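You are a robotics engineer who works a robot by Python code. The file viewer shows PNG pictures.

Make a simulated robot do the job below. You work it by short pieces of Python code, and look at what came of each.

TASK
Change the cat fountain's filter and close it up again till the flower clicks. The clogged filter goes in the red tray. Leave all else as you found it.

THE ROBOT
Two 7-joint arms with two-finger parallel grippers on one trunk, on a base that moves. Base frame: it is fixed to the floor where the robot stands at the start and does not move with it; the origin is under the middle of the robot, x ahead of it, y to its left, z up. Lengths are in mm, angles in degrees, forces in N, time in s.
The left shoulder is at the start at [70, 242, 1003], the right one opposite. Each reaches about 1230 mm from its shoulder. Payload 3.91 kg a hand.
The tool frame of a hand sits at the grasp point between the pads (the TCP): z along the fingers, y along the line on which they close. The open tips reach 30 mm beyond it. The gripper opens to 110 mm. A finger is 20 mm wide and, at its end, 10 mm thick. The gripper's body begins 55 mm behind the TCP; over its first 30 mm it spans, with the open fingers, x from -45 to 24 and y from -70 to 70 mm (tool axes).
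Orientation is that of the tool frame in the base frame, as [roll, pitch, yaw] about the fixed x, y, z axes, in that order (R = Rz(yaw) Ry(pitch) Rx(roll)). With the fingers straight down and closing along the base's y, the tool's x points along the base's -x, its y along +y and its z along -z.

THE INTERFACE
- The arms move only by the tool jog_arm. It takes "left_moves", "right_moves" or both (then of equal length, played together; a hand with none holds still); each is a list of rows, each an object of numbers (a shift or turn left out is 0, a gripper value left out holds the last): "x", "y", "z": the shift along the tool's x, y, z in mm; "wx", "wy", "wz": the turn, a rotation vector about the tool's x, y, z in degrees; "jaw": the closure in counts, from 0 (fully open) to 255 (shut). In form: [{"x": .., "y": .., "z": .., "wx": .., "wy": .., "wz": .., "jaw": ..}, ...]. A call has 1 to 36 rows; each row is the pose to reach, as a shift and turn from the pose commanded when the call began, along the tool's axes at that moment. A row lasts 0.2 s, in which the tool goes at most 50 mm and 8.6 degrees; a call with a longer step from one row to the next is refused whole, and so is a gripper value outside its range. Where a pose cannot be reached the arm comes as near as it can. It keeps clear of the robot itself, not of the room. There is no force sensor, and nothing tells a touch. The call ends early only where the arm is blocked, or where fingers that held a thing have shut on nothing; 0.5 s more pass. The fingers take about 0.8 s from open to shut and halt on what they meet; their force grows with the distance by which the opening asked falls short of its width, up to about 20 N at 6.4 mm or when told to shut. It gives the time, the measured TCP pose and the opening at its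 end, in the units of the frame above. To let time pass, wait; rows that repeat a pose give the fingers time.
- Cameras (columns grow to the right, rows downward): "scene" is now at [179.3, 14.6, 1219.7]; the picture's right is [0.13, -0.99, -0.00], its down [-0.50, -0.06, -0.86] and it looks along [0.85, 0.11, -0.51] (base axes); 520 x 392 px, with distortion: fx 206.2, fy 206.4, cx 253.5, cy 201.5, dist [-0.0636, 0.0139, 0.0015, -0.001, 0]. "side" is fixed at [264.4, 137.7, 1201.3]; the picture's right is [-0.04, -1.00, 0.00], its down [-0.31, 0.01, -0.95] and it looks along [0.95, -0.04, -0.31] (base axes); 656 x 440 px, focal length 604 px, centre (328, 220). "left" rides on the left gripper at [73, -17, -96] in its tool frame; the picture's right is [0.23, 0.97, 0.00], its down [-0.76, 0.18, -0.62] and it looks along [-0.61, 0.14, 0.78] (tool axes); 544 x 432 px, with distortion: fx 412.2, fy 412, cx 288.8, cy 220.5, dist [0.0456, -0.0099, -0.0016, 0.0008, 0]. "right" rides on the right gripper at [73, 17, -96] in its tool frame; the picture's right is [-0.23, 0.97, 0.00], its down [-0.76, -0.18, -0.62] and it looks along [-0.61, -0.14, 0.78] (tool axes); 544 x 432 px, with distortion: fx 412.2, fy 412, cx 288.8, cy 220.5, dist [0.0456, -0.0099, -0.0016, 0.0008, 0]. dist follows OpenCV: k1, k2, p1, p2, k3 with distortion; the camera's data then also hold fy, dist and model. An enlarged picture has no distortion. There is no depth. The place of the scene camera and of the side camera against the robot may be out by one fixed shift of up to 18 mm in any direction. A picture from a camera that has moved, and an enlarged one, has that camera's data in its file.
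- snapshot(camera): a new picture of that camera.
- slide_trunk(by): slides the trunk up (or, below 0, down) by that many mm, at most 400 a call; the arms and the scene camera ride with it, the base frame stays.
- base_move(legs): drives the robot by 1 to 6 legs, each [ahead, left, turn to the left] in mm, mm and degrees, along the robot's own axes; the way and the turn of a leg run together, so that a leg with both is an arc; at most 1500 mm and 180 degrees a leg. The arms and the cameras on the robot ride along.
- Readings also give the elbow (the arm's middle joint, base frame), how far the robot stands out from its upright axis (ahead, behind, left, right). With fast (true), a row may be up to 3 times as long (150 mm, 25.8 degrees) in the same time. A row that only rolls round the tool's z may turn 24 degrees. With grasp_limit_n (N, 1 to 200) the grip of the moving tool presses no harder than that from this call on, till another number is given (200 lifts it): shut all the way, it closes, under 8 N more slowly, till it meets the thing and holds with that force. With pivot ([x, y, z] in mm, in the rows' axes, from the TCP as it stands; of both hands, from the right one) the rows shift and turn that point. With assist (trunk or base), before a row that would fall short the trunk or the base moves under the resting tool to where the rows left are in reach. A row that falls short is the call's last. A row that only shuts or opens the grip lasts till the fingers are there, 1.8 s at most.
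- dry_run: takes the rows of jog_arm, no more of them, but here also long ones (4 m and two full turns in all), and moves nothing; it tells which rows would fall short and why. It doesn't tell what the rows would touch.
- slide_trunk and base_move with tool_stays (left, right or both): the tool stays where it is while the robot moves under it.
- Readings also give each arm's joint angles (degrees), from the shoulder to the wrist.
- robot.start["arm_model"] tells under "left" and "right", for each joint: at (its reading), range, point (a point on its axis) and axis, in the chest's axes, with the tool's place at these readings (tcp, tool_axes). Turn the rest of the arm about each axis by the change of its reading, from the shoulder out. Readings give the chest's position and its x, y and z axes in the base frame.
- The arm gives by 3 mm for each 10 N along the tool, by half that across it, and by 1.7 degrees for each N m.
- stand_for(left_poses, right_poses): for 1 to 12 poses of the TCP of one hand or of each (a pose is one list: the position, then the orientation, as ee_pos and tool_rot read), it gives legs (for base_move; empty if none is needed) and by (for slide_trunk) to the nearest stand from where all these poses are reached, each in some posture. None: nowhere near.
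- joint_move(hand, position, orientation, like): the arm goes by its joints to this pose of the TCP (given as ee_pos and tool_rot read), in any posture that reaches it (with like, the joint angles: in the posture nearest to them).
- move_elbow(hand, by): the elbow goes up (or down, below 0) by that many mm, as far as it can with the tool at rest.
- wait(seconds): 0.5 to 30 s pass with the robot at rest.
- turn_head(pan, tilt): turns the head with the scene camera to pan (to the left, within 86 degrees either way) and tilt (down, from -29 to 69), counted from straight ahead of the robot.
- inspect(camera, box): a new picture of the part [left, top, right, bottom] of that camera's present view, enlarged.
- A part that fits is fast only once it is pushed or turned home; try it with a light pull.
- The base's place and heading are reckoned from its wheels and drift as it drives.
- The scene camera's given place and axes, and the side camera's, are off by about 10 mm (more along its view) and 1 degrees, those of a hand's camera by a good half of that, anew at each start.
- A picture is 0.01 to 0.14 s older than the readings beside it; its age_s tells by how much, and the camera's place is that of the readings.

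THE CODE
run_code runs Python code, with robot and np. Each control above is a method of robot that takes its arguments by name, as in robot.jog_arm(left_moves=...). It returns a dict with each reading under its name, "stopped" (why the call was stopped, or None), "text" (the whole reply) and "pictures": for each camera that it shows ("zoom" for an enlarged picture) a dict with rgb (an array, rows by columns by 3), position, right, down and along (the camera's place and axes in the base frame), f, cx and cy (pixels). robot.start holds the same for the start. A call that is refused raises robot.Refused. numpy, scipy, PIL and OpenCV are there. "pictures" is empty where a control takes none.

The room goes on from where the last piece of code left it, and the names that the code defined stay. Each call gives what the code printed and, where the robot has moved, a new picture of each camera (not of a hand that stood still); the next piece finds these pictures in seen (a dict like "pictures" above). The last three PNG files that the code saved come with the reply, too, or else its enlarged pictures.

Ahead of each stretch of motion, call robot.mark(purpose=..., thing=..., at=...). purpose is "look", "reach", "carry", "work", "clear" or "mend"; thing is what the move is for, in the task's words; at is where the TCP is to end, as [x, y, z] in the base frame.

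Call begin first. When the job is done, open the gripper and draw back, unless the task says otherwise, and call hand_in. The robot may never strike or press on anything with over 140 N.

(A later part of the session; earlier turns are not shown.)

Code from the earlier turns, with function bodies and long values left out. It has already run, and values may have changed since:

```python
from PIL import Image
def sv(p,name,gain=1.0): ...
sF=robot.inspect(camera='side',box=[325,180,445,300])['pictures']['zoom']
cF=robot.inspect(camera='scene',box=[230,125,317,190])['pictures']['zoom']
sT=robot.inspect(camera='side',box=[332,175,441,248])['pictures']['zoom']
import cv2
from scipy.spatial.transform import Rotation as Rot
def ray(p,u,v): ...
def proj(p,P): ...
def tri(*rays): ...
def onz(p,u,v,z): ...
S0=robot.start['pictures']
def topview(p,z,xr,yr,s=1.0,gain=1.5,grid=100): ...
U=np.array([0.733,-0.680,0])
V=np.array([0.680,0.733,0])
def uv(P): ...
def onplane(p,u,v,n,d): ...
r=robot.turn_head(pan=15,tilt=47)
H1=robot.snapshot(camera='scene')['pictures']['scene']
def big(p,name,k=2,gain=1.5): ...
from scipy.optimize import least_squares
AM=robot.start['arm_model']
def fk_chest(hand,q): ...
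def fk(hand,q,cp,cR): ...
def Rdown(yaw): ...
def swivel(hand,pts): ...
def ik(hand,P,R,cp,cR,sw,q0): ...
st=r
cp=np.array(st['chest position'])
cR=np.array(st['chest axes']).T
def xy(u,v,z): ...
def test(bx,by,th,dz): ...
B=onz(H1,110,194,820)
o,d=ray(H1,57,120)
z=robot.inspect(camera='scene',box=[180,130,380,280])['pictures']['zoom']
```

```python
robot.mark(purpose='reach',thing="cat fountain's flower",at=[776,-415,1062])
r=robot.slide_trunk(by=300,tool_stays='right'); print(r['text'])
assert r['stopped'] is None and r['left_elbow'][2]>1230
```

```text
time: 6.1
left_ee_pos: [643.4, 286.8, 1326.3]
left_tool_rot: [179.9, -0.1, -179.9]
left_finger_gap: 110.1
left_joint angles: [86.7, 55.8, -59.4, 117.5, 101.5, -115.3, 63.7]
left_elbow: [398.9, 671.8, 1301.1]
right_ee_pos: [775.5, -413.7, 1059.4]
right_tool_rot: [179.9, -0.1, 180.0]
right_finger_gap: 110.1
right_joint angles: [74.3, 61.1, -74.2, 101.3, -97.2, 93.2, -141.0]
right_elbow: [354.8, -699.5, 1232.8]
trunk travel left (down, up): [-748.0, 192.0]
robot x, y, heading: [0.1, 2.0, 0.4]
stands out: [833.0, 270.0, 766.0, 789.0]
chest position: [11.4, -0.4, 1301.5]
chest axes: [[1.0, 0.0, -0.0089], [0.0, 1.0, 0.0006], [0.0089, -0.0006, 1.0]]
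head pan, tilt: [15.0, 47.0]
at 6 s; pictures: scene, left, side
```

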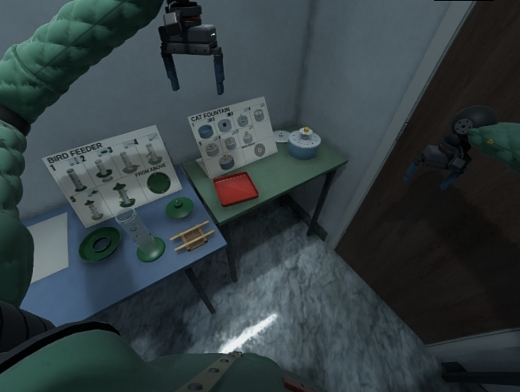

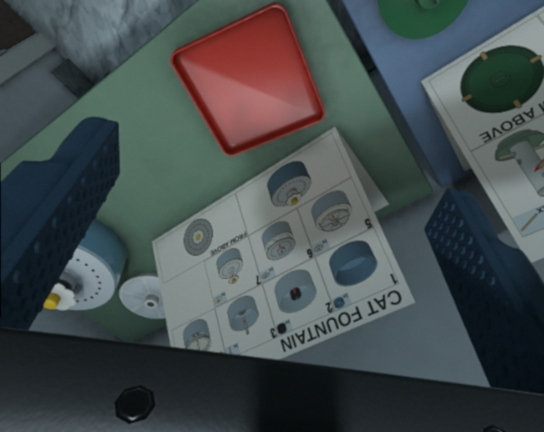

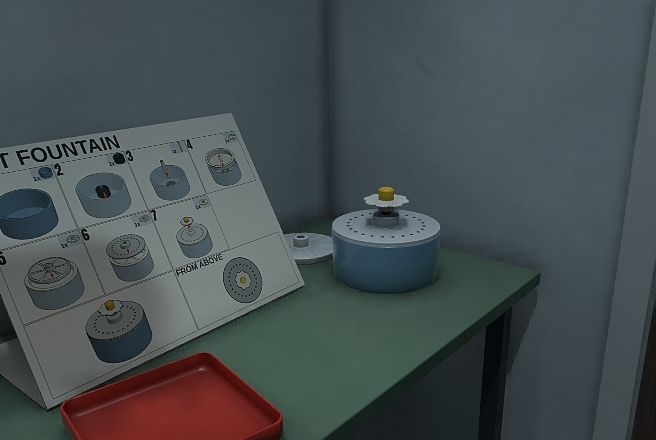

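```python
S1=dict(seen)
print('knob',tri(ray(sF,333,33),ray(cF,294.5,110),ray(S1['left'],49,304),ray(S1['scene'],306.5,129)))
print('filter',tri(ray(sF,19,208),ray(cF,143,194),ray(S1['left'],149.5,302.5),ray(S1['scene'],281.5,133.5)))
for nm,a,b,c in (('cardBL',(47,406),(335,127),(212,181)),('cardBR',(304,286),(152,241),(277,151)),('trayfar',(207,353),(227,154),(246,172))):
    P,e=tri(ray(S1['side'],*a),ray(S1['left'],*b),ray(S1['scene'],*c)); print(nm,P,uv(P),e)
print(tri(ray(S0['left'],364,255),ray(S1['left'],335,127)))
z=robot.inspect(camera='side',box=[0,110,310,410])['pictures']['zoom']; sv(z,'a.png',1.6)
z=robot.inspect(camera='scene',box=[330,150,520,392])['pictures']['zoom']; sv(z,'b.png',2.5)
z=robot.inspect(camera='left',box=[20,200,220,360])['pictures']['zoom']; sv(z,'c.png',1.6)
```

```text
knob (array([1182.55,   11.69,  962.49]), [8.6, 4.4, 7.7, 5.7])
filter (array([1284.76,  148.27,  853.24]), [12.5, 5.0, 8.0, 11.1])
cardBL [838.17 414.96 810.63] [332.21 874.12 810.63] [3.0, 6.5, 3.9]
cardBR [1139.54  142.23  823.14] [738.56 879.14 823.14] [12.6, 8.7, 14.9]
trayfar [910.66 256.38 835.72] [493.17 807.17 835.72] [7.6, 8.7, 10.9]
(array([839.22, 409.83, 812.9 ]), [1.5, 1.5])
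at 6 s; pictures: a.png, b.png, c.png
```

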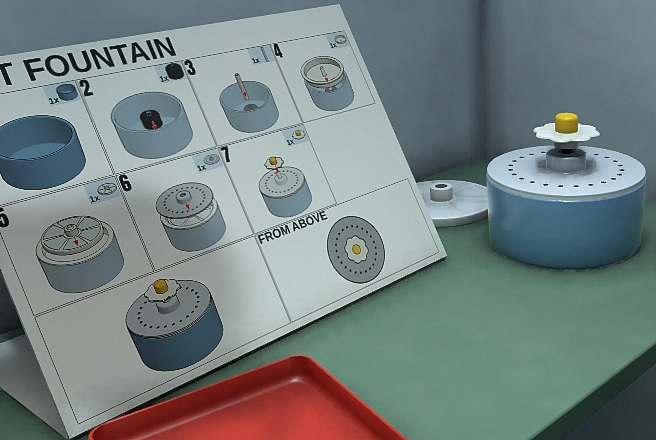

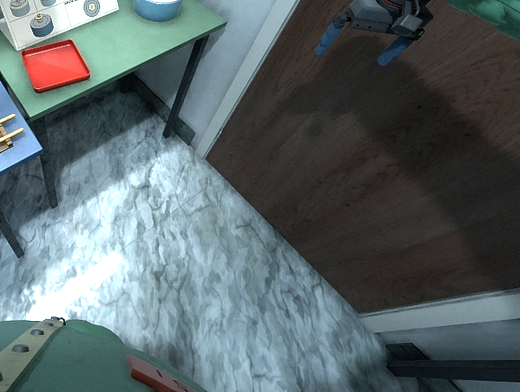

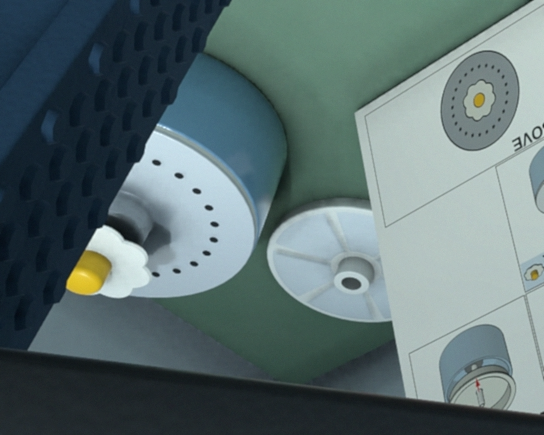

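```python
r=robot.base_move(legs=[[260,-15,-12.4]],tool_stays='right'); print(r['text'])
```

```text
time: 11.7
left_ee_pos: [942.8, 104.6, 1326.5]
left_tool_rot: [179.9, -0.1, 168.0]
left_finger_gap: 110.1
left_joint angles: [86.7, 55.8, -59.4, 117.4, 101.5, -115.3, 63.6]
left_elbow: [782.5, 534.4, 1303.7]
right_ee_pos: [775.2, -407.6, 1062.1]
right_tool_rot: [-179.8, 0.0, -179.4]
right_finger_gap: 110.1
right_joint angles: [73.0, 60.9, -76.3, 130.0, -97.7, 94.3, -124.6]
right_elbow: [451.9, -795.3, 1222.8]
trunk travel left (down, up): [-748.0, 192.0]
robot x, y, heading: [252.0, -43.8, -11.9]
stands out: [707.0, 270.0, 766.0, 780.0]
chest position: [264.3, -43.9, 1302.8]
chest axes: [[0.978, -0.2085, -0.0088], [0.2085, 0.978, -0.0001], [0.0086, -0.0018, 1.0]]
head pan, tilt: [15.0, 47.0]
at 12 s; pictures: scene, right, left, side
```

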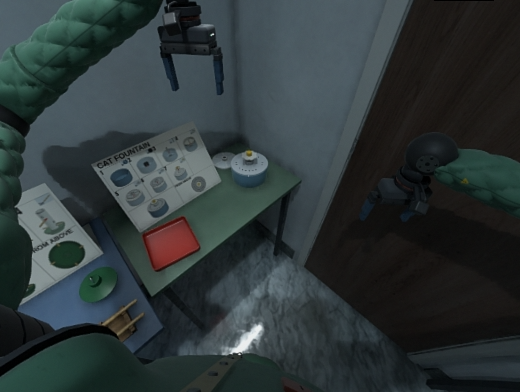

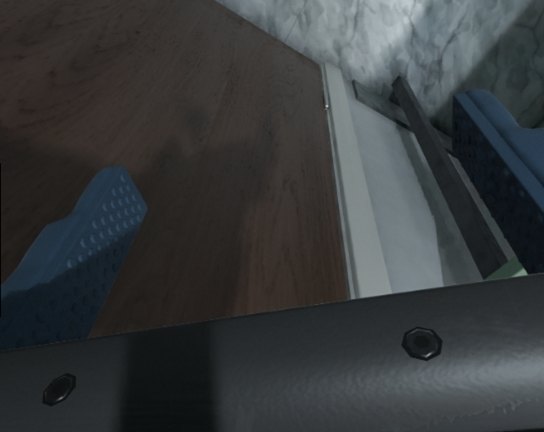

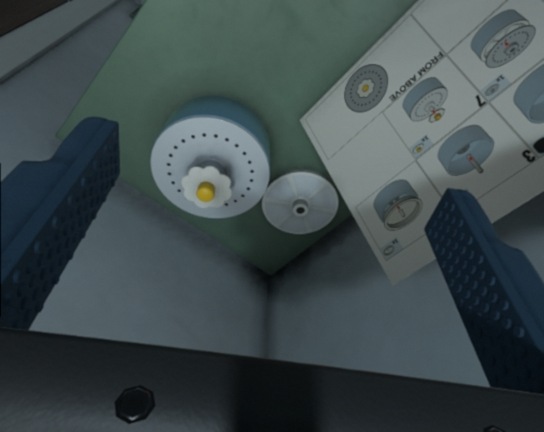

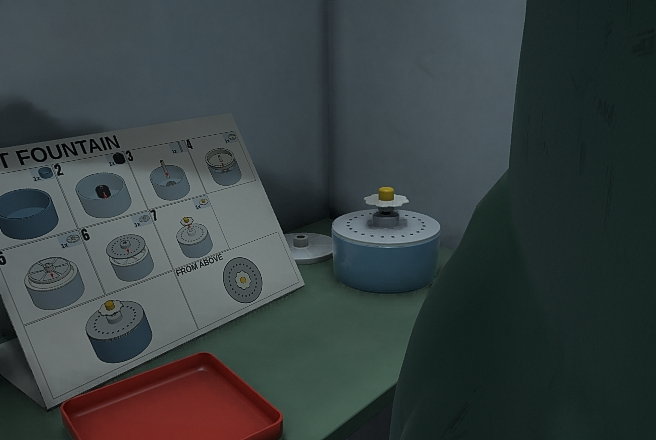

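```python
S2=dict(seen); st=r
def zoom(cam,box): return robot.inspect(camera=cam,box=[float(b) for b in box])['pictures']['zoom']
L2a=zoom('left',[140,95,290,225]); sv(L2a,'a.png',1.6)
L2b=zoom('left',[250,163,350,243]); sv(L2b,'b.png',1.8)
C2=zoom('scene',[200,135,287,200]); sv(C2,'c.png',1.8)
print({k:v for k,v in S2['side'].items() if k!='rgb'})
```

```text
{'position': array([ 264.4,  137.7, 1201.3]), 'right': array([-0.04, -1.  ,  0.  ]), 'down': array([-0.31,  0.01, -0.95]), 'along': array([ 0.95, -0.04, -0.31]), 'f': 604.4, 'cx': 328.0, 'cy': 220.0, 'age_s': 0.073}
at 12 s; pictures: a.png, b.png, c.png
```

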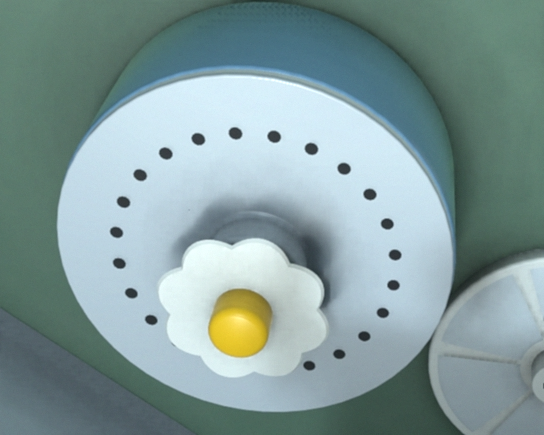

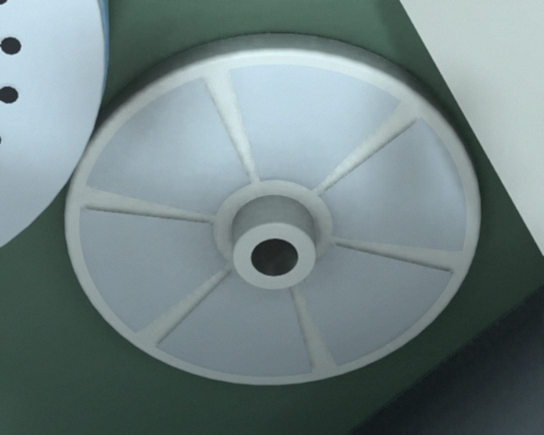

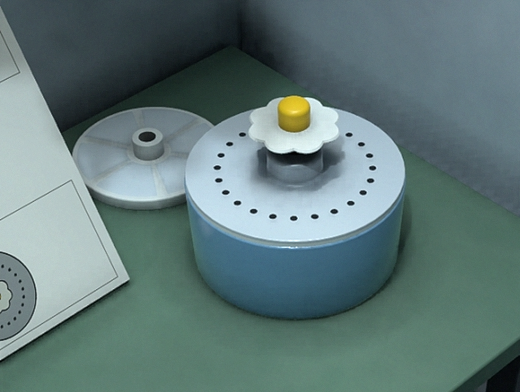

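```python
print('knob',tri(ray(sF,333,33),ray(L2a,238,331),ray(C2,294,104)))
print('knob L,C',tri(ray(L2a,238,331),ray(C2,294,104)))
print('knob L,L',tri(ray(L2a,238,331),ray(S1['left'],49,304)))
print('filter',tri(ray(sF,19,208),ray(L2b,274,257.5),ray(C2,147,136.5)))
print('filter LL',tri(ray(L2b,274,257.5),ray(S1['left'],149.5,302.5)))
print('cardBR LL',tri(ray(S2['left'],300,120),ray(S1['left'],152,241)))
print('cardTR',tri(ray(S2['left'],392,286),ray(S2['side'],231,113),ray(S2['scene'],193,122)))
# profile from the side camera, axis through knob
def prof(p,C,u,v):
    n=np.array(C)-p['position']; n[2]=0; n/=np.linalg.norm(n)
    return onplane(p,u,v,n,np.array(C)@n)
C=[1186,8,960]
for nm,a,b in (('knob top',(280,84),(374,84)),('knob base',(280,146),(374,146)),('petal',(191,152),(464,152)),('socket bottom',(276,206),(375,206)),('tube',(299,228),(351,228)),('lid hole',(293,232),(356,232)),('lid hub top',(243,232),(406,232)),('lid hub base',(243,297),(406,297)),('lid rim',(1,308),(652,308))):
    A=prof(sT,C,*a);B=prof(sT,C,*b); print(nm,round(np.linalg.norm(A-B),1),((A+B)/2))
def pose(hand,s): return np.array(s[hand+'_ee_pos'],float),Rot.from_euler('xyz',s[hand+'_tool_rot'],degrees=True).as_matrix()
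CMD={h:pose(h,st) for h in ('left','right')}
def jaw(mm): return int(round(np.clip((110-mm)/110*255,0,255)))
def mkrows(hand,wps,step=40,ang=7,n=None,ease=True,smooth=0):
    """wps: list of (P,R,gap or None); returns rows relative to commanded pose"""
    P0,R0=CMD[hand]; Ps=[P0];Rs=[R0];Gs=[GAP[hand]]
    for P,R,g in wps:
        Ps.append(np.array(P,float));Rs.append(Rs[-1] if R is None else R);Gs.append(Gs[-1] if g is None else g)
    L=[max(np.linalg.norm(Ps[i+1]-Ps[i])/step,np.degrees(Rot.from_matrix(Rs[i].T@Rs[i+1]).magnitude())/ang,1e-6) for i in range(len(wps))]
    c=np.r_[0,np.cumsum(L)]
    if n is None: n=max(1,int(np.ceil(c[-1]-1e-6))+(1 if ease and c[-1]>1 else 0))
    w=np.ones(n)
    if ease and n>2: w[0]=w[-1]=0.5
    ts=np.cumsum(w)/w.sum()*c[-1]
    rows=[]
    def at(t):
        t=np.clip(t,0,c[-1]); i=min(np.searchsorted(c,t,side='right')-1,len(L)-1); a=(t-c[i])/L[i]
        return Ps[i]+a*(Ps[i+1]-Ps[i]),Rs[i]@Rot.from_rotvec(a*Rot.from_matrix(Rs[i].T@Rs[i+1]).as_rotvec()).as_matrix(),Gs[i]+a*(Gs[i+1]-Gs[i])
    for t in ts:
        P,R,g=at(t)
        if smooth:
            h=min(smooth,t,c[-1]-t); P=np.mean([at(t+k*h)[0] for k in np.linspace(-1,1,7)],0)
        d=R0.T@(P-P0); wv=np.degrees(Rot.from_matrix(R0.T@R).as_rotvec())
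        row=dict(zip(('x','y','z','wx','wy','wz'),[round(float(x),3) for x in np.r_[d,wv]]))
        if any(g_ is not None for _,_,g_ in wps): row['jaw']=jaw(g)
        rows.append(row)
    return rows,(Ps[-1],Rs[-1]),Gs[-1]
GAP={'left':110,'right':110}
rows,_,_=mkrows('right',[([1186,8,1040],Rdown(15),60)])
print(len(rows),robot.dry_run(right_moves=rows)['text'])
```

```text
knob (array([1195.08,    4.31,  956.89]), [5.1, 8.2, 8.3])
knob L,C (array([1178.06,    5.56,  976.69]), [5.5, 5.5])
knob L,L (array([1196.64,   -1.64,  957.57]), [2.7, 2.7])
filter (array([1312.71,  143.51,  836.93]), [5.3, 9.3, 11.1])
filter LL (array([1316.6 ,  134.91,  831.42]), [0.5, 0.5])
cardBR LL (array([1152.22,  129.64,  812.64]), [1.7, 1.7])
cardTR (array([1256.13,  251.61, 1066.33]), [8.9, 1.6, 7.6])
knob top 24.6 [1185.75    6.21  954.33]
knob base 24.8 [1185.68    5.71  937.39]
petal 71.9 [1185.67    5.65  935.75]
socket bottom 26.2 [1185.67    5.62  920.82]
tube 13.8 [1185.66    5.56  914.69]
lid hole 16.7 [1185.67    5.67  913.57]
lid hub top 43.2 [1185.68    5.71  913.57]
lid hub base 43.5 [1185.6     5.18  895.35]
lid rim 173.9 [1185.62    5.3   892.23]
16 every row is in reach
at 12 s; pictures: scene, side
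```

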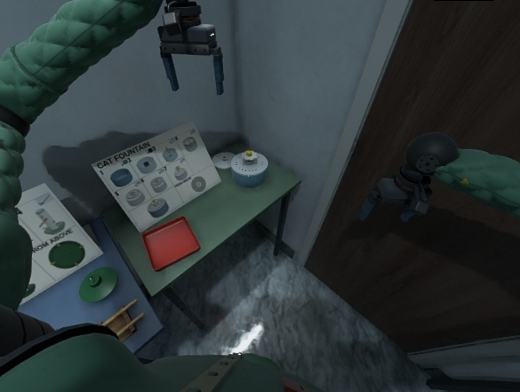

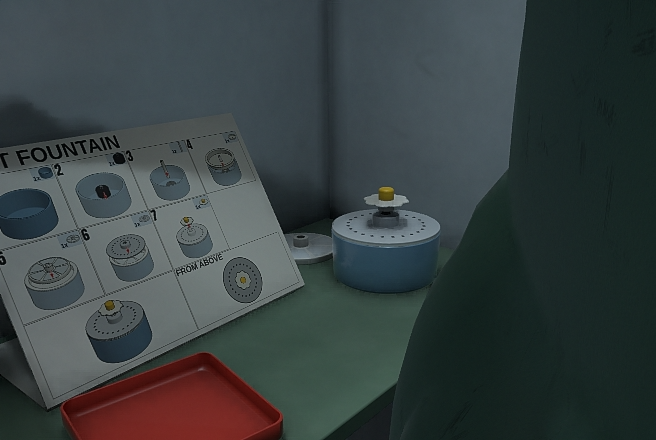

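```python
LOG=[]
def brief(r,hands=('left','right')):
    print('t',r['time'],'stopped',r['stopped'])
    for h in hands: print(h,r[h+'_ee_pos'],r[h+'_tool_rot'],'gap',r[h+'_finger_gap'],'q',r[h+'_joint angles'],'E uv',uv(r[h+'_elbow']).round())
    print('chest',r['chest position'],r['robot x, y, heading'])
def go(hand,wps,extra=None,**k):
    global st
    rows,end,g=mkrows(hand,wps,**k)
    r=robot.jog_arm(**{hand+'_moves':rows},**(extra or {}))
    st=r; LOG.append(r); GAP[hand]=g
    CMD[hand]=end if r['stopped'] is None else pose(hand,r)
    brief(r,(hand,)); print('cmd',CMD[hand][0])
    if r['stopped'] is not None: print(r['text'])
    return r
robot.mark(purpose='reach',thing="cat fountain's flower",at=[1192,3,969])
r=go('right',[([1190,3,1025],Rdown(0),50)],step=45)
print(r['text']); print(r['pictures'].keys())
R3=zoom('right',[150,20,430,300]); sv(R3,'a.png',1.5)
D3=zoom('side',[310,130,460,250]); sv(D3,'b.png',1.7)
st3=r
```

```text
t 15.9 stopped None
right [1188.5, 3.1, 1024.6] [-179.8, 0.1, -180.0] gap 49.0 q [80.7, -3.4, -82.3, 56.0, -103.0, 91.3, -133.4] E uv [ 818.  300. 1221.]
chest [267.6, -39.6, 1302.3] [251.9, -43.7, -11.9]
cmd [1190.    3. 1025.]
time: 15.9
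left_ee_pos: [942.1, 106.7, 1327.6]
left_tool_rot: [180.0, -0.1, 168.0]
left_finger_gap: 110.1
left_joint angles: [87.0, 55.5, -59.4, 117.7, 101.7, -115.5, 64.4]
left_elbow: [785.5, 530.4, 1303.0]
right_ee_pos: [1188.5, 3.1, 1024.6]
right_tool_rot: [-179.8, 0.1, -180.0]
right_finger_gap: 49.0
right_joint angles: [80.7, -3.4, -82.3, 56.0, -103.0, 91.3, -133.4]
right_elbow: [804.3, -336.3, 1220.8]
right joints allow a turn about the tool's z of: [320.0, -30.0]
trunk travel left (down, up): [-748.0, 192.0]
robot x, y, heading: [251.9, -43.7, -11.9]
stands out: [962.0, 270.0, 770.0, 309.0]
chest position: [267.6, -39.6, 1302.3]
chest axes: [[0.978, -0.2084, -0.0107], [0.2084, 0.978, -0.004], [0.0113, 0.0017, 0.9999]]
head pan, tilt: [15.0, 47.0]
dict_keys([])
at 16 s; pictures: scene, right, side, a.png, b.png
```

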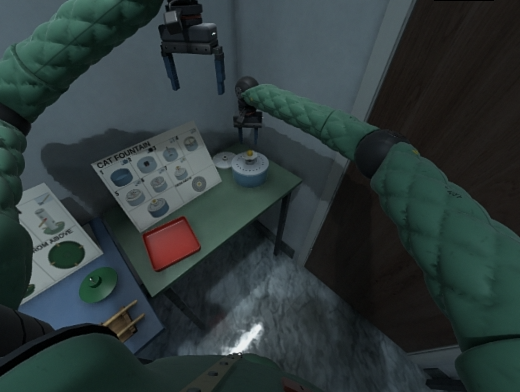

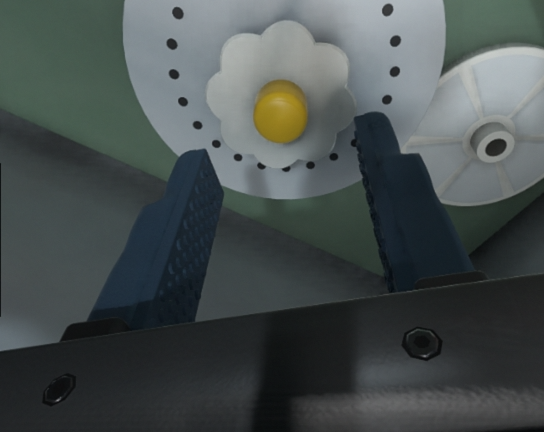

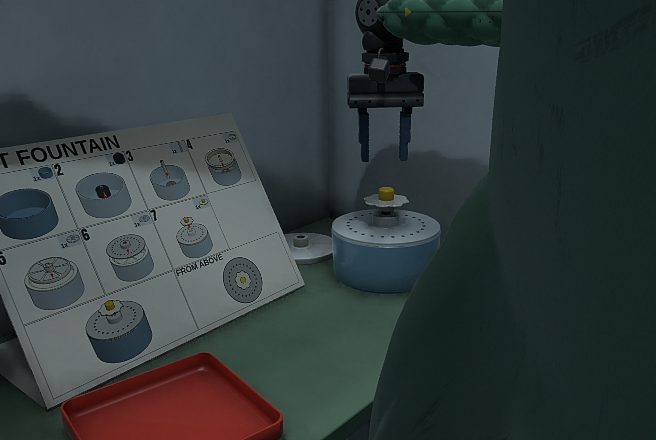

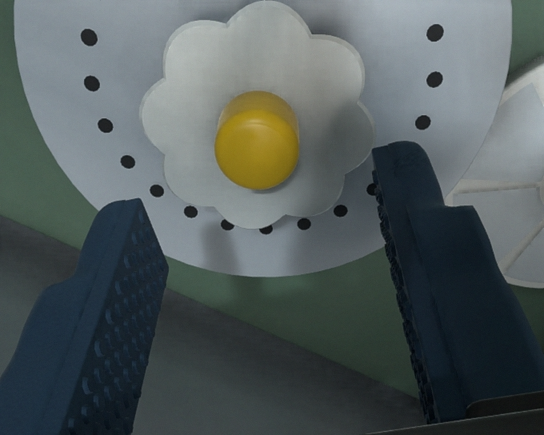

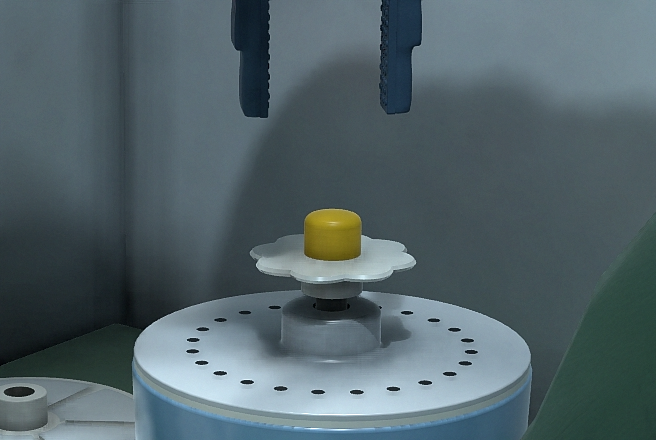

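```python
S3=dict(seen)
def draw(p,curves=(),pts=(),gain=1.6,k=2,name='a.png',gamma=1.0):
    im=(np.clip((p['rgb']/255.)**gamma*gain,0,1)*255).astype(np.uint8); im=cv2.resize(im,None,fx=k,fy=k,interpolation=cv2.INTER_CUBIC)
    for c in curves:
        q=(proj(p,c)+0.5)*k-0.5; cv2.polylines(im,[(q*16).astype(np.int32)],True,(255,0,0),1,cv2.LINE_AA,4)
    for P in pts:
        q=(proj(p,P)[0]+0.5)*k-0.5; cv2.drawMarker(im,(int(round(q[0])),int(round(q[1]))),(0,255,0),cv2.MARKER_CROSS,10,1)
    Image.fromarray(im).save(name)
def circ(C,r,n=72): a=np.linspace(0,2*np.pi,n,endpoint=False); return np.array(C,float)+r*np.stack([np.cos(a),np.sin(a),0*a],1)
def tips(hand,s):
    P,R=pose(hand,s); g=s[hand+'_finger_gap']/2
    return [P+np.array([[10,sg*g,30],[10,sg*(g+10),30],[-10,sg*(g+10),30],[-10,sg*g,30]])@R.T for sg in (1,-1)]
draw(R3,tips('right',st3)+[circ([1192,3,955],12),circ([1192,3,936],12),circ([1192,3,893],87)],name='a.png',gamma=0.6,gain=1.3)
draw(D3,tips('right',st3)+[circ([1192,3,955],12),circ([1192,3,936],12),circ([1192,3,893],87)],name='b.png',gamma=0.6,gain=1.3)
L3=zoom('left',[130,110,300,300]); draw(L3,tips('right',st3)+[circ([1192,3,955],12),circ([1192,3,893],87)],name='c.png',gamma=0.6,gain=1.3)
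```

```text
at 16 s; pictures: a.png, b.png, c.png
```

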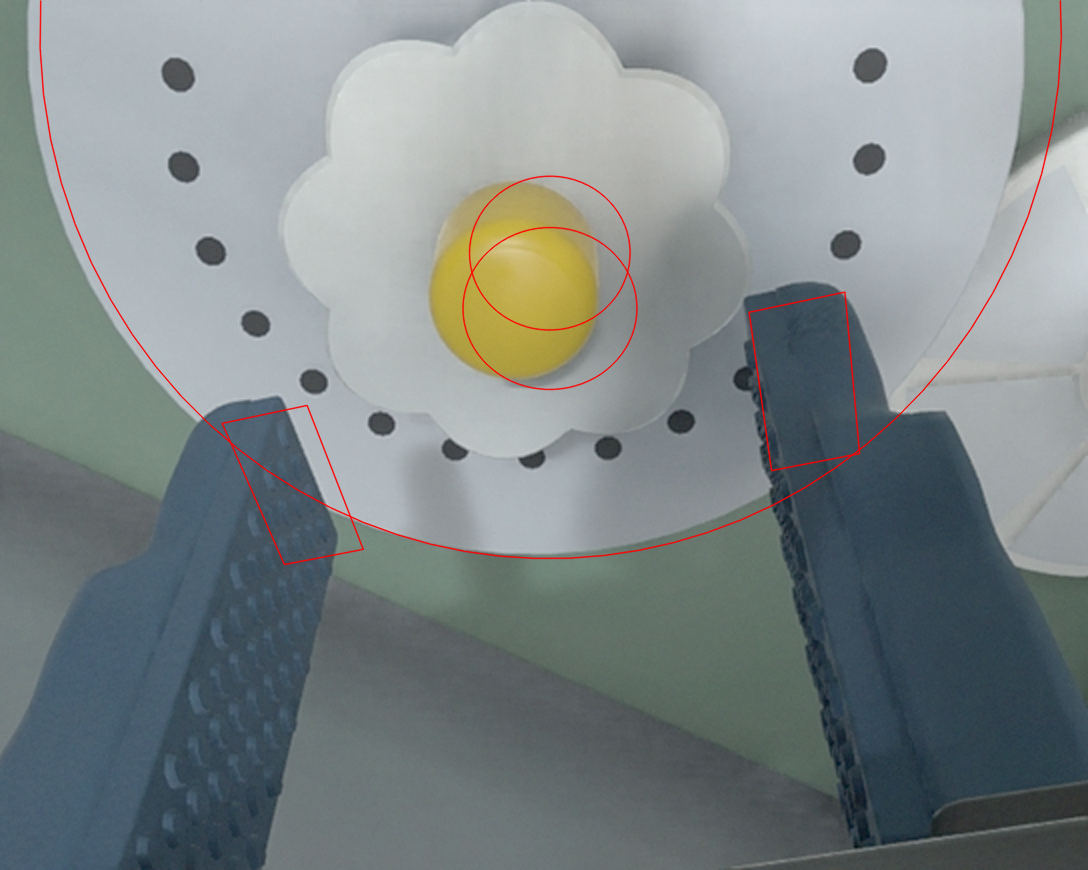

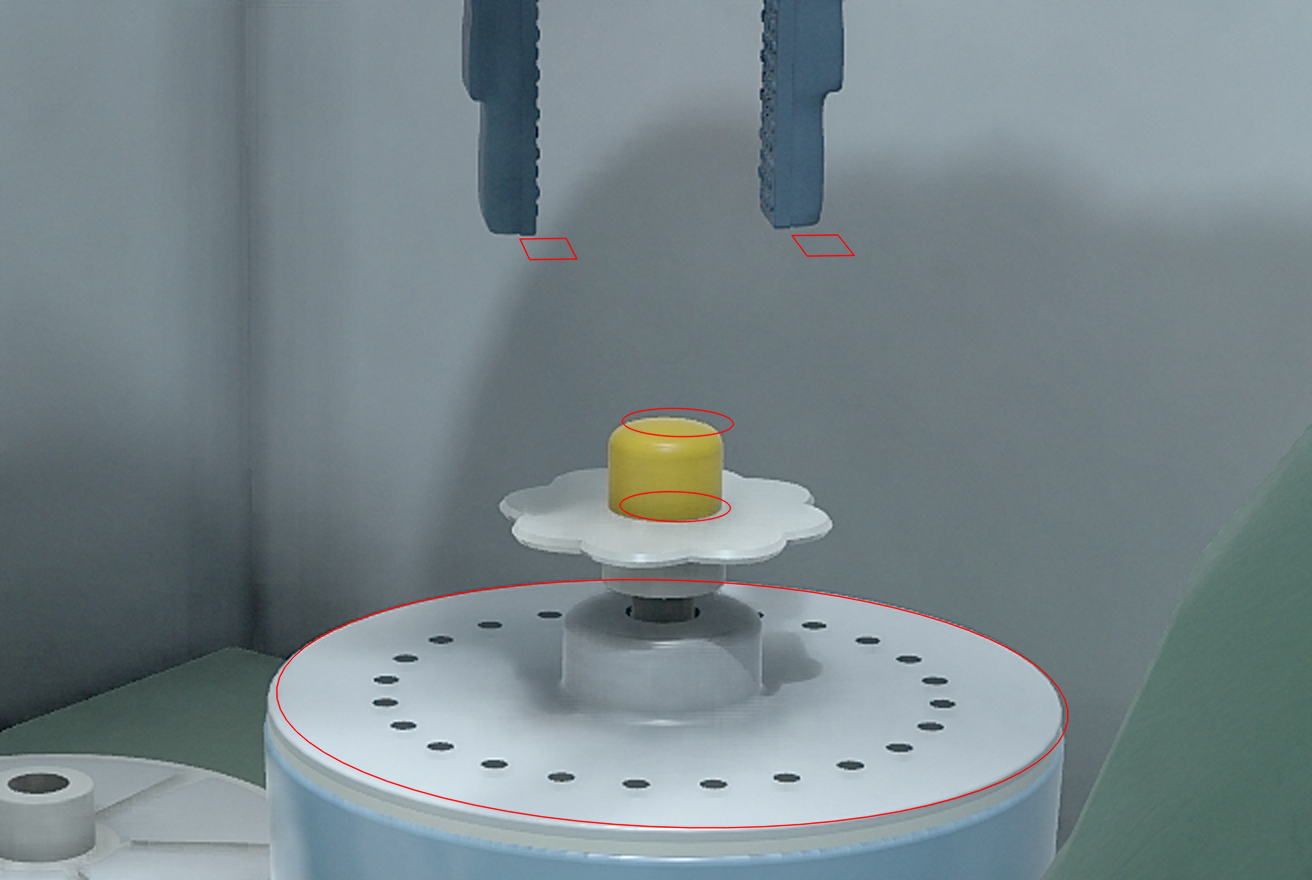

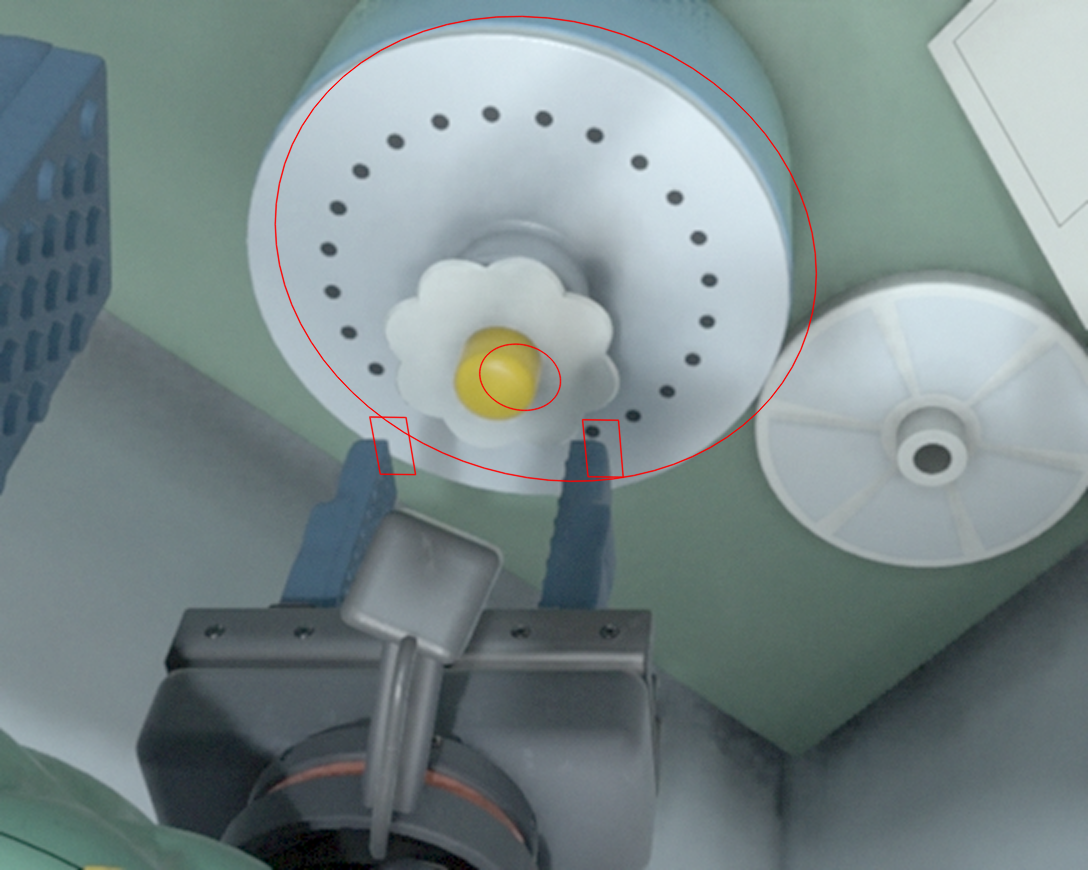

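```python
def blobs(p,lo=8,hi=900,rel=0.62):
    g=p['rgb'].astype(np.float32).mean(2); bg=cv2.medianBlur(g.astype(np.uint8),51).astype(np.float32)
    m=(g<rel*bg).astype(np.uint8); n,lab,s,c=cv2.connectedComponentsWithStats(m); out=[]
    for i in range(1,n):
        if lo<s[i,4]<hi and s[i,0]>0 and s[i,1]>0:
            ys,xs=np.nonzero(lab==i); cov=np.cov(xs,ys)+np.eye(2)/12; a=4*np.pi*np.sqrt(max(np.linalg.det(cov),1e-9))
            if s[i,4]/a>0.965: out.append((*c[i],s[i,4]))
    return np.array(out)
def holes(p,C0):
    b=blobs(p); W=np.array([onz(p,u,v,C0[2]) for u,v,_ in b])
    k=np.abs(np.linalg.norm(W[:,:2]-C0[:2],axis=1)-61)<28; b=b[k];W=W[k]
    s=least_squares(lambda x:np.linalg.norm(W[:,:2]-x[:2],axis=1)-x[2],[C0[0],C0[1],61],loss='cauchy',f_scale=0.5)
    k=np.abs(s.fun)<0.9; b=b[k];W=W[k]
    return b[:,:2],np.degrees(np.arctan2(W[:,1]-s.x[1],W[:,0]-s.x[0])),s.x
R3b=zoom('right',[120,0,450,200])
HO=[]
for cam,p in (('right',R3b),('left',L3),('left',L2a),('side',sT),('side',D3),('scene',C2)):
    b,a,x=holes(p,np.array([1192,0,890.])); print(cam,len(b),x,np.round(a%15,1)); HO.append((cam,p,b,a))
```

```text
right 13 [1193.     -1.58   61.11] [2.7 3.  2.6 2.9 2.5 2.8 2.5 2.7 2.7 2.7 2.7 2.7 2.7]
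left 5 [1200.68   -7.04   62.22] [3.  3.1 2.9 3.  3.1]
left 20 [1202.62   -6.89   62.29] [2.8 2.7 2.8 2.8 2.9 2.9 3.  2.9 3.1 3.  3.2 3.  3.  3.1 3.  3.1 3.  3.
 2.9 2.9]
side 13 [1203.11    3.65   63.12] [2.4 3.  3.3 3.7 3.8 5.5 3.7 5.1 3.2 3.  2.8 3.1 2.8]
side 0 [1192.    0.   61.] []
scene 0 [1192.    0.   61.] []
at 16 s; pictures: 035_zoom.png
```

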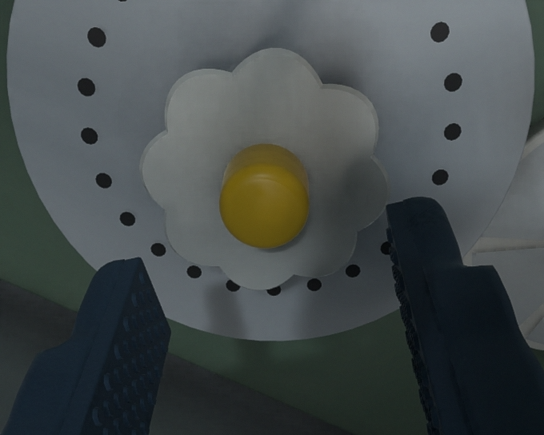

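```python
def holes(p,C0,rel=0.62):
    b=blobs(p,lo=6,rel=rel,hi=1500); W=np.array([onz(p,u,v,C0[2]) for u,v,_ in b])
    k=np.abs(np.linalg.norm(W[:,:2]-C0[:2],axis=1)-61)<30; b=b[k];W=W[k]
    best=None;rng=np.random.default_rng(0)
    for _ in range(600):
        i=rng.choice(len(W),3,replace=False); A=np.c_[2*W[i,:2],np.ones(3)]
        try: s=np.linalg.solve(A,(W[i,:2]**2).sum(1))
        except: continue
        rr=np.sqrt(s[2]+s[0]**2+s[1]**2)
        if not 57<rr<67: continue
        k=np.abs(np.linalg.norm(W[:,:2]-s[:2],axis=1)-rr)<0.7
        if best is None or k.sum()>best[0].sum(): best=(k,s[:2],rr)
    k,c,rr=best; b=b[k];W=W[k]; a=np.degrees(np.arctan2(W[:,1]-c[1],W[:,0]-c[0]))
    ph=np.degrees(np.angle(np.exp(1j*np.radians(a*24)).sum()))/24
    k=np.abs((a-ph+7.5)%15-7.5)<0.9
    return b[k,:2],a[k],np.r_[c,rr,ph]
def corr(p,c):
    A=np.stack([p['right'],p['down'],p['along']],1); q=dict(p)
    q['position']=np.array(p['position'])+A@c[:3]; B=A@Rot.from_rotvec(np.radians(c[3:6])).as_matrix()
    q['right'],q['down'],q['along']=B.T; return q
HO=[]
for cam,p in (('right',R3b),('left',L3),('left',L2a),('side',sT),('side',D3)):
    b,a,x=holes(p,np.array([1195,0,890.])); print(cam,len(b),x); HO.append((cam,p,b,np.round((a-3)/15)*15))
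h2=lambda u,v:((u+.5)/2-.5,(v+.5)/2-.5)
# fingertip corners: (cam, pic, hand, state, sx, sy, px)
FT=[('right',R3,'right',st3,1,-1,h2(280,396)),('right',R3,'right',st3,1,1,h2(744,297)),('right',R3,'right',st3,-1,-1,h2(337,540)),
    ('right',S2['right'],'right',LOG[0] and dict(right_ee_pos=[775.2,-407.6,1062.1],right_tool_rot=[-179.8,0,-179.4],right_finger_gap=110.1),1,-1,(123.5,166.5)),
    ('right',S2['right'],'right',dict(right_ee_pos=[775.2,-407.6,1062.1],right_tool_rot=[-179.8,0,-179.4],right_finger_gap=110.1),1,1,(453.5,95.5)),
    ('side',D3,'right',st3,1,1,h2(535,235)),('side',D3,'right',st3,1,-1,h2(774,228)),
    ('left',L3,'right',st3,1,-1,h2(387,441)),('left',L3,'right',st3,1,1,h2(571,441)),
    ('left',L3,'left',st3,1,-1,h2(103,56)),('left',L3,'left',st3,-1,-1,h2(112,296)),
    ('left',S0['left'],'left',robot.start,1,1,h2(895,378)),('left',S0['left'],'left',robot.start,-1,1,h2(850,458))]
PT=[('knobbase','right',R3,h2(516,259)),('knobbase','side',D3,h2(665.5,509)),('knobbase','left',L3,h2(501,359)),
    ('nf','left',L3,h2(932,458)),('nf','left',L2b,(274,257.5)),('nf','side',D3,h2(39,784)),('nf','right',S3['right'],(496,147.5))]
CAMS=['left','right','side']
def ba(verbose=True):
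    global CC,LID,PTS,FG
    names=sorted({n for n,*_ in PT})
    pics={}
    for o in HO: pics.setdefault((o[0],tuple(np.round(o[1]['position'],1))),len(pics))
    for o in PT: pics.setdefault((o[1],tuple(np.round(o[2]['position'],1))),len(pics))
    n0=25+3*len(names)
    def f(x):
        cc=dict(zip(CAMS,x[:18].reshape(3,6))); L=x[18:23]; fg=x[23:25]; pts=dict(zip(names,x[25:n0].reshape(-1,3))); pn=x[n0:].reshape(-1,6)
        def cam_(cam,p):
            k=(cam,tuple(np.round(p['position'],1)))
            return corr(p,cc[cam]+(pn[pics[k]] if (k in pics and cam!='side') else 0))
        R=[]
        for cam,p,b,a in HO:
            an=np.radians(a+L[4]); W=L[:3]+L[3]*np.stack([np.cos(an),np.sin(an),0*an],1); R.append((proj(cam_(cam,p),W)-b).ravel()/0.4)
        for cam,p,h,s,sx,sy,px in FT:
            P,Rm=pose(h,s); W=P+Rm@[sx*fg[0],sy*(s[h+'_finger_gap']/2+fg[1]),30]
            q=corr(p,cc[cam]) if cam==h else cam_(cam,p)
            sig=max(0.7,0.25*p['f']/np.linalg.norm(W-p['position'])); R.append((proj(q,W)[0]-px)/sig)
        for n,cam,p,px in PT: R.append((proj(cam_(cam,p),pts[n])[0]-px)/0.9)
        R.append(x[:18]/np.array([4,4,5,.5,.5,.5]*2+[14,14,20,1,1,1])); R.append((fg-[10,1])/[0.7,0.7]); R.append((pn/[.3,.3,.3,.06,.06,.06]).ravel())
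        return np.concatenate(R)
    x0=np.r_[np.zeros(18),1193,0,890,61,3,10,1,np.concatenate([tri(*[ray(p,*px) for m,cam,p,px in PT if m==n])[0] for n in names]),np.zeros(6*len(pics))]
    s=least_squares(f,x0,loss='soft_l1'); x=s.x; sd=np.sqrt(np.diag(np.linalg.inv(s.jac.T@s.jac)))
    CC=dict(zip(CAMS,x[:18].reshape(3,6))); LID=x[18:23]; FG=x[23:25]; PTS=dict(zip(names,x[25:n0].reshape(-1,3)))
    print(CC,'\nlid',LID,sd[18:23],'fg',FG,'\n',PTS,sd[25:n0],'rms',np.sqrt(np.mean(s.fun**2)),'max',np.abs(s.fun).max())
ba()
```

```text
right 13 [1192.71   -1.46   61.23    2.72]
left 5 [1200.33   -7.06   61.95    2.98]
left 20 [1202.87   -7.05   62.23    2.94]
side 8 [1203.99    4.85   63.99    3.56]
Traceback (most recent call last):
  File "code17", line 23, in <module>
    b,a,x=holes(p,np.array([1195,0,890.])); print(cam,len(b),x); HO.append((cam,p,b,np.round((a-3)/15)*15))
          ~~~~~^^^^^^^^^^^^^^^^^^^^^^^^^^^
  File "code17", line 6, in holes
    i=rng.choice(len(W),3,replace=False); A=np.c_[2*W[i,:2],np.ones(3)]
ValueError: a must be a positive integer unless no samples are taken
at 16 s; pictures: none, as the robot has not moved
```

```python
def blobs(p,lo=8,hi=900,rel=0.62):
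    g=p['rgb'].astype(np.float32).mean(2); bg=cv2.medianBlur(g.astype(np.uint8),51).astype(np.float32)
    q=cv2.resize(cv2.GaussianBlur(g/np.maximum(bg,1),(0,0),0.6),None,fx=3,fy=3,interpolation=cv2.INTER_CUBIC)
    n,lab,s,c=cv2.connectedComponentsWithStats((q<rel).astype(np.uint8)); out=[]
    for i in range(1,n):
        if lo*9<s[i,4]<hi*9 and s[i,0]>0 and s[i,1]>0 and s[i,0]+s[i,2]<q.shape[1] and s[i,1]+s[i,3]<q.shape[0]:
            ys,xs=np.nonzero(lab[s[i,1]:s[i,1]+s[i,3],s[i,0]:s[i,0]+s[i,2]]==i); cov=np.cov(xs,ys,bias=True)+np.eye(2)/12; a=4*np.pi*np.sqrt(max(np.linalg.det(cov),1e-9))
            if s[i,4]/a>0.99: out.append((*((c[i]+.5)/3-.5),s[i,4]/9))
    return np.array(out)
HO=[]
for cam,p in (('right',R3b),('left',L3),('left',L2a),('side',sT),('side',D3)):
    try:
        b,a,x=holes(p,np.array([1195,0,890.])); print(cam,len(b),x); HO.append((cam,p,b,np.round((a-3)/15)*15))
    except Exception as e: print(cam,e)
h2=lambda u,v:((u+.5)/2-.5,(v+.5)/2-.5)
st2=dict(right_ee_pos=[775.2,-407.6,1062.1],right_tool_rot=[-179.8,0,-179.4],right_finger_gap=110.1)
FT=[('right',R3,'right',st3,1,-1,h2(280,396)),('right',R3,'right',st3,1,1,h2(744,297)),('right',R3,'right',st3,-1,-1,h2(337,540)),
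    ('right',S2['right'],'right',st2,1,-1,(123.5,166.5)),('right',S2['right'],'right',st2,1,1,(453.5,95.5)),
    ('side',D3,'right',st3,1,1,h2(535,235)),('side',D3,'right',st3,1,-1,h2(774,228)),
    ('left',L3,'right',st3,1,-1,h2(387,441)),('left',L3,'right',st3,1,1,h2(571,441)),
    ('left',L3,'left',st3,1,-1,h2(103,56)),('left',L3,'left',st3,-1,-1,h2(112,296)),
    ('left',S0['left'],'left',robot.start,1,1,h2(895,378)),('left',S0['left'],'left',robot.start,-1,1,h2(850,458))]
PT=[('knobbase','right',R3,h2(516,259)),('knobbase','side',D3,h2(665.5,509)),('knobbase','left',L3,h2(501,359)),
    ('nf','left',L3,h2(932,458)),('nf','left',L2b,(274,257.5)),('nf','side',D3,h2(39,784)),('nf','right',S3['right'],(496,147.5))]
CAMS=['left','right','side']
def ba(verbose=True):
    global CC,LID,PTS,FG,BAS
    names=sorted({n for n,*_ in PT})
    pics={}
    for o in HO: pics.setdefault((o[0],tuple(np.round(o[1]['position'],1))),len(pics))
    for o in PT: pics.setdefault((o[1],tuple(np.round(o[2]['position'],1))),len(pics))
    n0=25+3*len(names)
    def f(x):
        cc=dict(zip(CAMS,x[:18].reshape(3,6))); L=x[18:23]; fg=x[23:25]; pts=dict(zip(names,x[25:n0].reshape(-1,3))); pn=x[n0:].reshape(-1,6)
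        def cam_(cam,p):
            k=(cam,tuple(np.round(p['position'],1)))
            return corr(p,cc[cam]+(pn[pics[k]] if (k in pics and cam!='side') else 0))
        R=[]
        for cam,p,b,a in HO:
            an=np.radians(a+L[4]); W=L[:3]+L[3]*np.stack([np.cos(an),np.sin(an),0*an],1); R.append((proj(cam_(cam,p),W)-b).ravel()/0.4)
        for cam,p,h,s,sx,sy,px in FT:
            P,Rm=pose(h,s); W=P+Rm@[sx*fg[0],sy*(s[h+'_finger_gap']/2+fg[1]),30]
            q=corr(p,cc[cam]) if cam==h else cam_(cam,p)
            sig=max(0.7,0.25*p['f']/np.linalg.norm(W-p['position'])); R.append((proj(q,W)[0]-px)/sig)
        for n,cam,p,px in PT: R.append((proj(cam_(cam,p),pts[n])[0]-px)/0.9)
        R.append(x[:18]/np.array([4,4,5,.5,.5,.5]*2+[14,14,20,1,1,1])); R.append((fg-[10,1])/[0.7,0.7]); R.append((pn/[.3,.3,.3,.06,.06,.06]).ravel())
        return np.concatenate(R)
    x0=np.r_[np.zeros(18),1193,0,890,61,3,10,1,np.concatenate([tri(*[ray(p,*px) for m,cam,p,px in PT if m==n])[0] for n in names]),np.zeros(6*len(pics))]
    s=least_squares(f,x0); s=least_squares(f,s.x,loss='soft_l1',max_nfev=25); x=s.x; sd=np.sqrt(np.diag(np.linalg.inv(s.jac.T@s.jac))); BAS=s
    CC=dict(zip(CAMS,x[:18].reshape(3,6))); LID=x[18:23]; FG=x[23:25]; PTS=dict(zip(names,x[25:n0].reshape(-1,3)))
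    print(CC,'\nlid',LID,sd[18:23],'fg',FG,'\n',PTS,sd[25:n0],'rms',np.sqrt(np.mean(s.fun**2)),'max',np.abs(s.fun).max())
ba()
sTc=corr(sT,CC['side']);C=LID[:3]
for nm,a,b in (('knob top',(280,84),(374,84)),('knob base',(280,146),(374,146)),('petal',(191,152),(464,152)),('socket bottom',(276,206),(375,206)),('tube',(299,228),(351,228)),('lid hole',(293,232),(356,232)),('lid hub top',(243,232),(406,232)),('lid hub base',(243,297),(406,297)),('lid rim',(1,308),(652,308))):
    A=prof(sTc,C,*a);B=prof(sTc,C,*b); print(nm,round(np.linalg.norm(A-B),1),((A+B)/2))
```

```text
right 13 [1192.73   -1.47   61.24    2.73]
left 20 [1200.84   -7.49   62.02    2.97]
left 20 [1202.85   -7.04   62.23    2.96]
side 9 [1203.51    4.53   63.8     3.64]
side 10 [1200.75    4.28   61.33    3.53]
{'left': array([ 0.03, -6.6 ,  2.6 , -0.07,  0.31,  0.46]), 'right': array([ 3.91,  0.25,  1.96, -0.22, -0.74, -0.24]), 'side': array([12.72,  2.67,  2.19, -0.08, -0.36,  0.66])} 
lid [1196.15   -2.35  886.47   61.8     2.63] [0.47 0.21 0.4  0.1  0.11] fg [9.63 0.86] 
 {'knobbase': array([1196.22,   -2.5 ,  928.64]), 'nf': array([1310.27,  138.19,  828.09])} [0.56 0.3  0.58 1.03 0.43 0.88] rms 0.4145977460800435 max 2.418084085639056
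knob top 24.9 [1196.13   -2.49  946.01]
knob base 25.0 [1196.1    -2.77  928.88]
petal 72.7 [1196.09   -2.81  927.21]
socket bottom 26.5 [1196.11   -2.65  912.11]
tube 13.9 [1196.11   -2.63  905.92]
lid hole 16.9 [1196.13   -2.52  904.79]
lid hub top 43.7 [1196.14   -2.48  904.79]
lid hub base 44.0 [1196.09   -2.78  886.35]
lid rim 175.7 [1196.12   -2.63  883.2 ]
at 16 s; pictures: none, as the robot has not moved
```

```python
robot.mark(purpose='reach',thing="cat fountain's flower",at=[1196.2,-2.5,961])
r=go('right',[([1197.5,-2.6,985],None,None),([1197.5,-2.6,961.3],None,None)],step=18,smooth=0.6)
st4=r
R4=zoom('right',[120,0,450,260]); sv(R4,'a.png',1.8)
D4=zoom('side',[332,165,441,238]); sv(D4,'b.png',1.9)
```

```text
t 17.3 stopped None
right [1198.0, -3.6, 963.5] [-179.8, 0.0, -180.0] gap 49.0 q [77.4, -4.5, -83.2, 51.9, -105.4, 87.9, -136.2] E uv [ 807.  307. 1188.]
chest [267.7, -39.2, 1301.8] [251.9, -43.7, -11.9]
cmd [1197.5   -2.6  961.3]
at 17 s; pictures: scene, right, side, a.png, b.png
```

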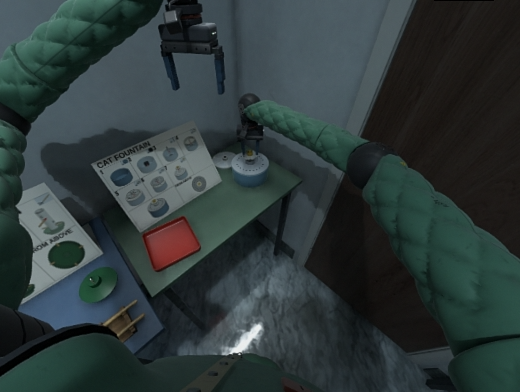

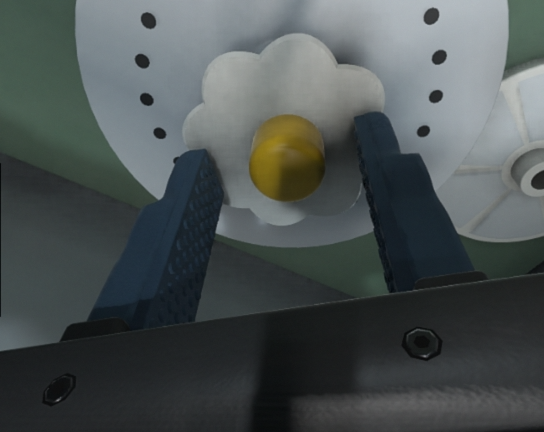

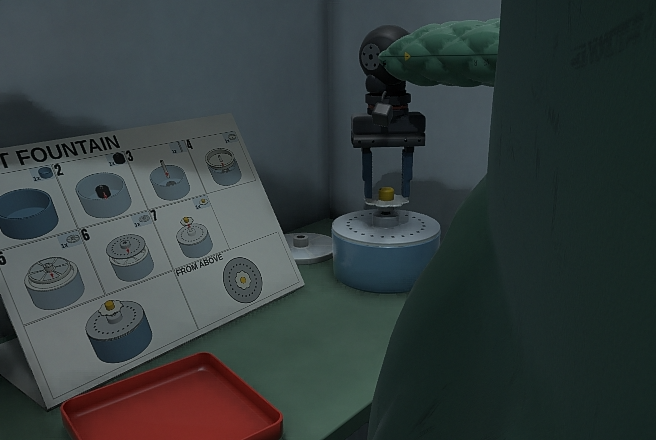

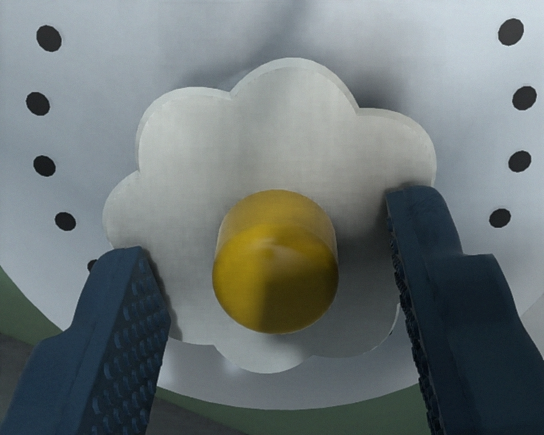

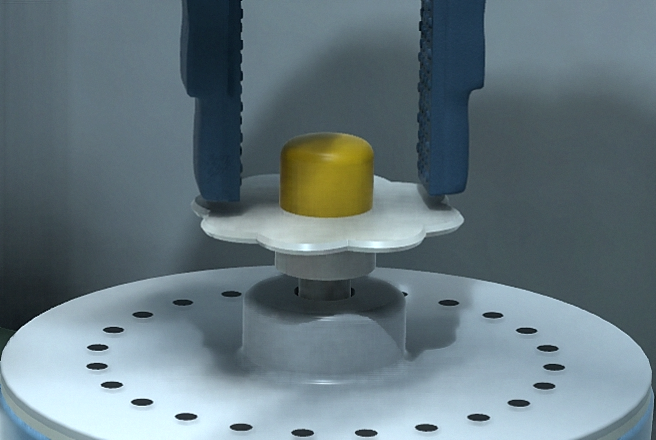

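```python
S4=dict(seen)
def addholes(cam,p,rel=0.62,tol=2.0):
    b=blobs(p,lo=6,hi=2500,rel=rel); pc=corr(p,CC[cam]); W=np.array([onz(pc,u,v,LID[2]) for u,v,_ in b])
    a=np.round((np.degrees(np.arctan2(W[:,1]-LID[1],W[:,0]-LID[0]))-LID[4])/15)*15; an=np.radians(a+LID[4])
    E=W-(LID[:3]+LID[3]*np.stack([np.cos(an),np.sin(an),0*an],1)); k=np.linalg.norm(E,axis=1)<5
    k&=np.linalg.norm(E-np.median(E[k],0),axis=1)<tol
    print(cam,k.sum(),'holes, mean off',E[k].mean(0)); HO.append((cam,p,b[k,:2],a[k]))
addholes('right',R4,tol=1)
PT+=[('knobbase','right',R4,(276.5,247)),('knobbase','side',D4,(327,206))]
FT+=[('side',D4,'right',st4,1,1,(240,201)),('side',D4,'right',st4,1,-1,(429,194.5))]
ba()
draw(corr(R4,CC['right']),tips('right',st4)+[circ(PTS['knobbase'],12.5),circ(PTS['knobbase']+[0,0,16],12.5)],name='a.png',gamma=0.6,gain=1.3)
```

```text
right 8 holes, mean off [-0.14  0.85  0.  ]
{'left': array([ 0.  , -6.6 ,  2.63, -0.07,  0.32,  0.46]), 'right': array([ 3.66,  0.31,  1.75, -0.23, -0.66, -0.2 ]), 'side': array([12.77,  2.69,  2.21, -0.08, -0.36,  0.67])} 
lid [1196.11   -2.27  886.5    61.79    2.63] [0.4  0.17 0.28 0.08 0.11] fg [9.63 0.84] 
 {'knobbase': array([1196.8 ,   -2.56,  928.68]), 'nf': array([1310.18,  138.28,  828.19])} [0.58 0.25 0.38 0.97 0.4  0.81] rms 0.4756863511078144 max 2.3311175975900023
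at 17 s; pictures: a.png
```

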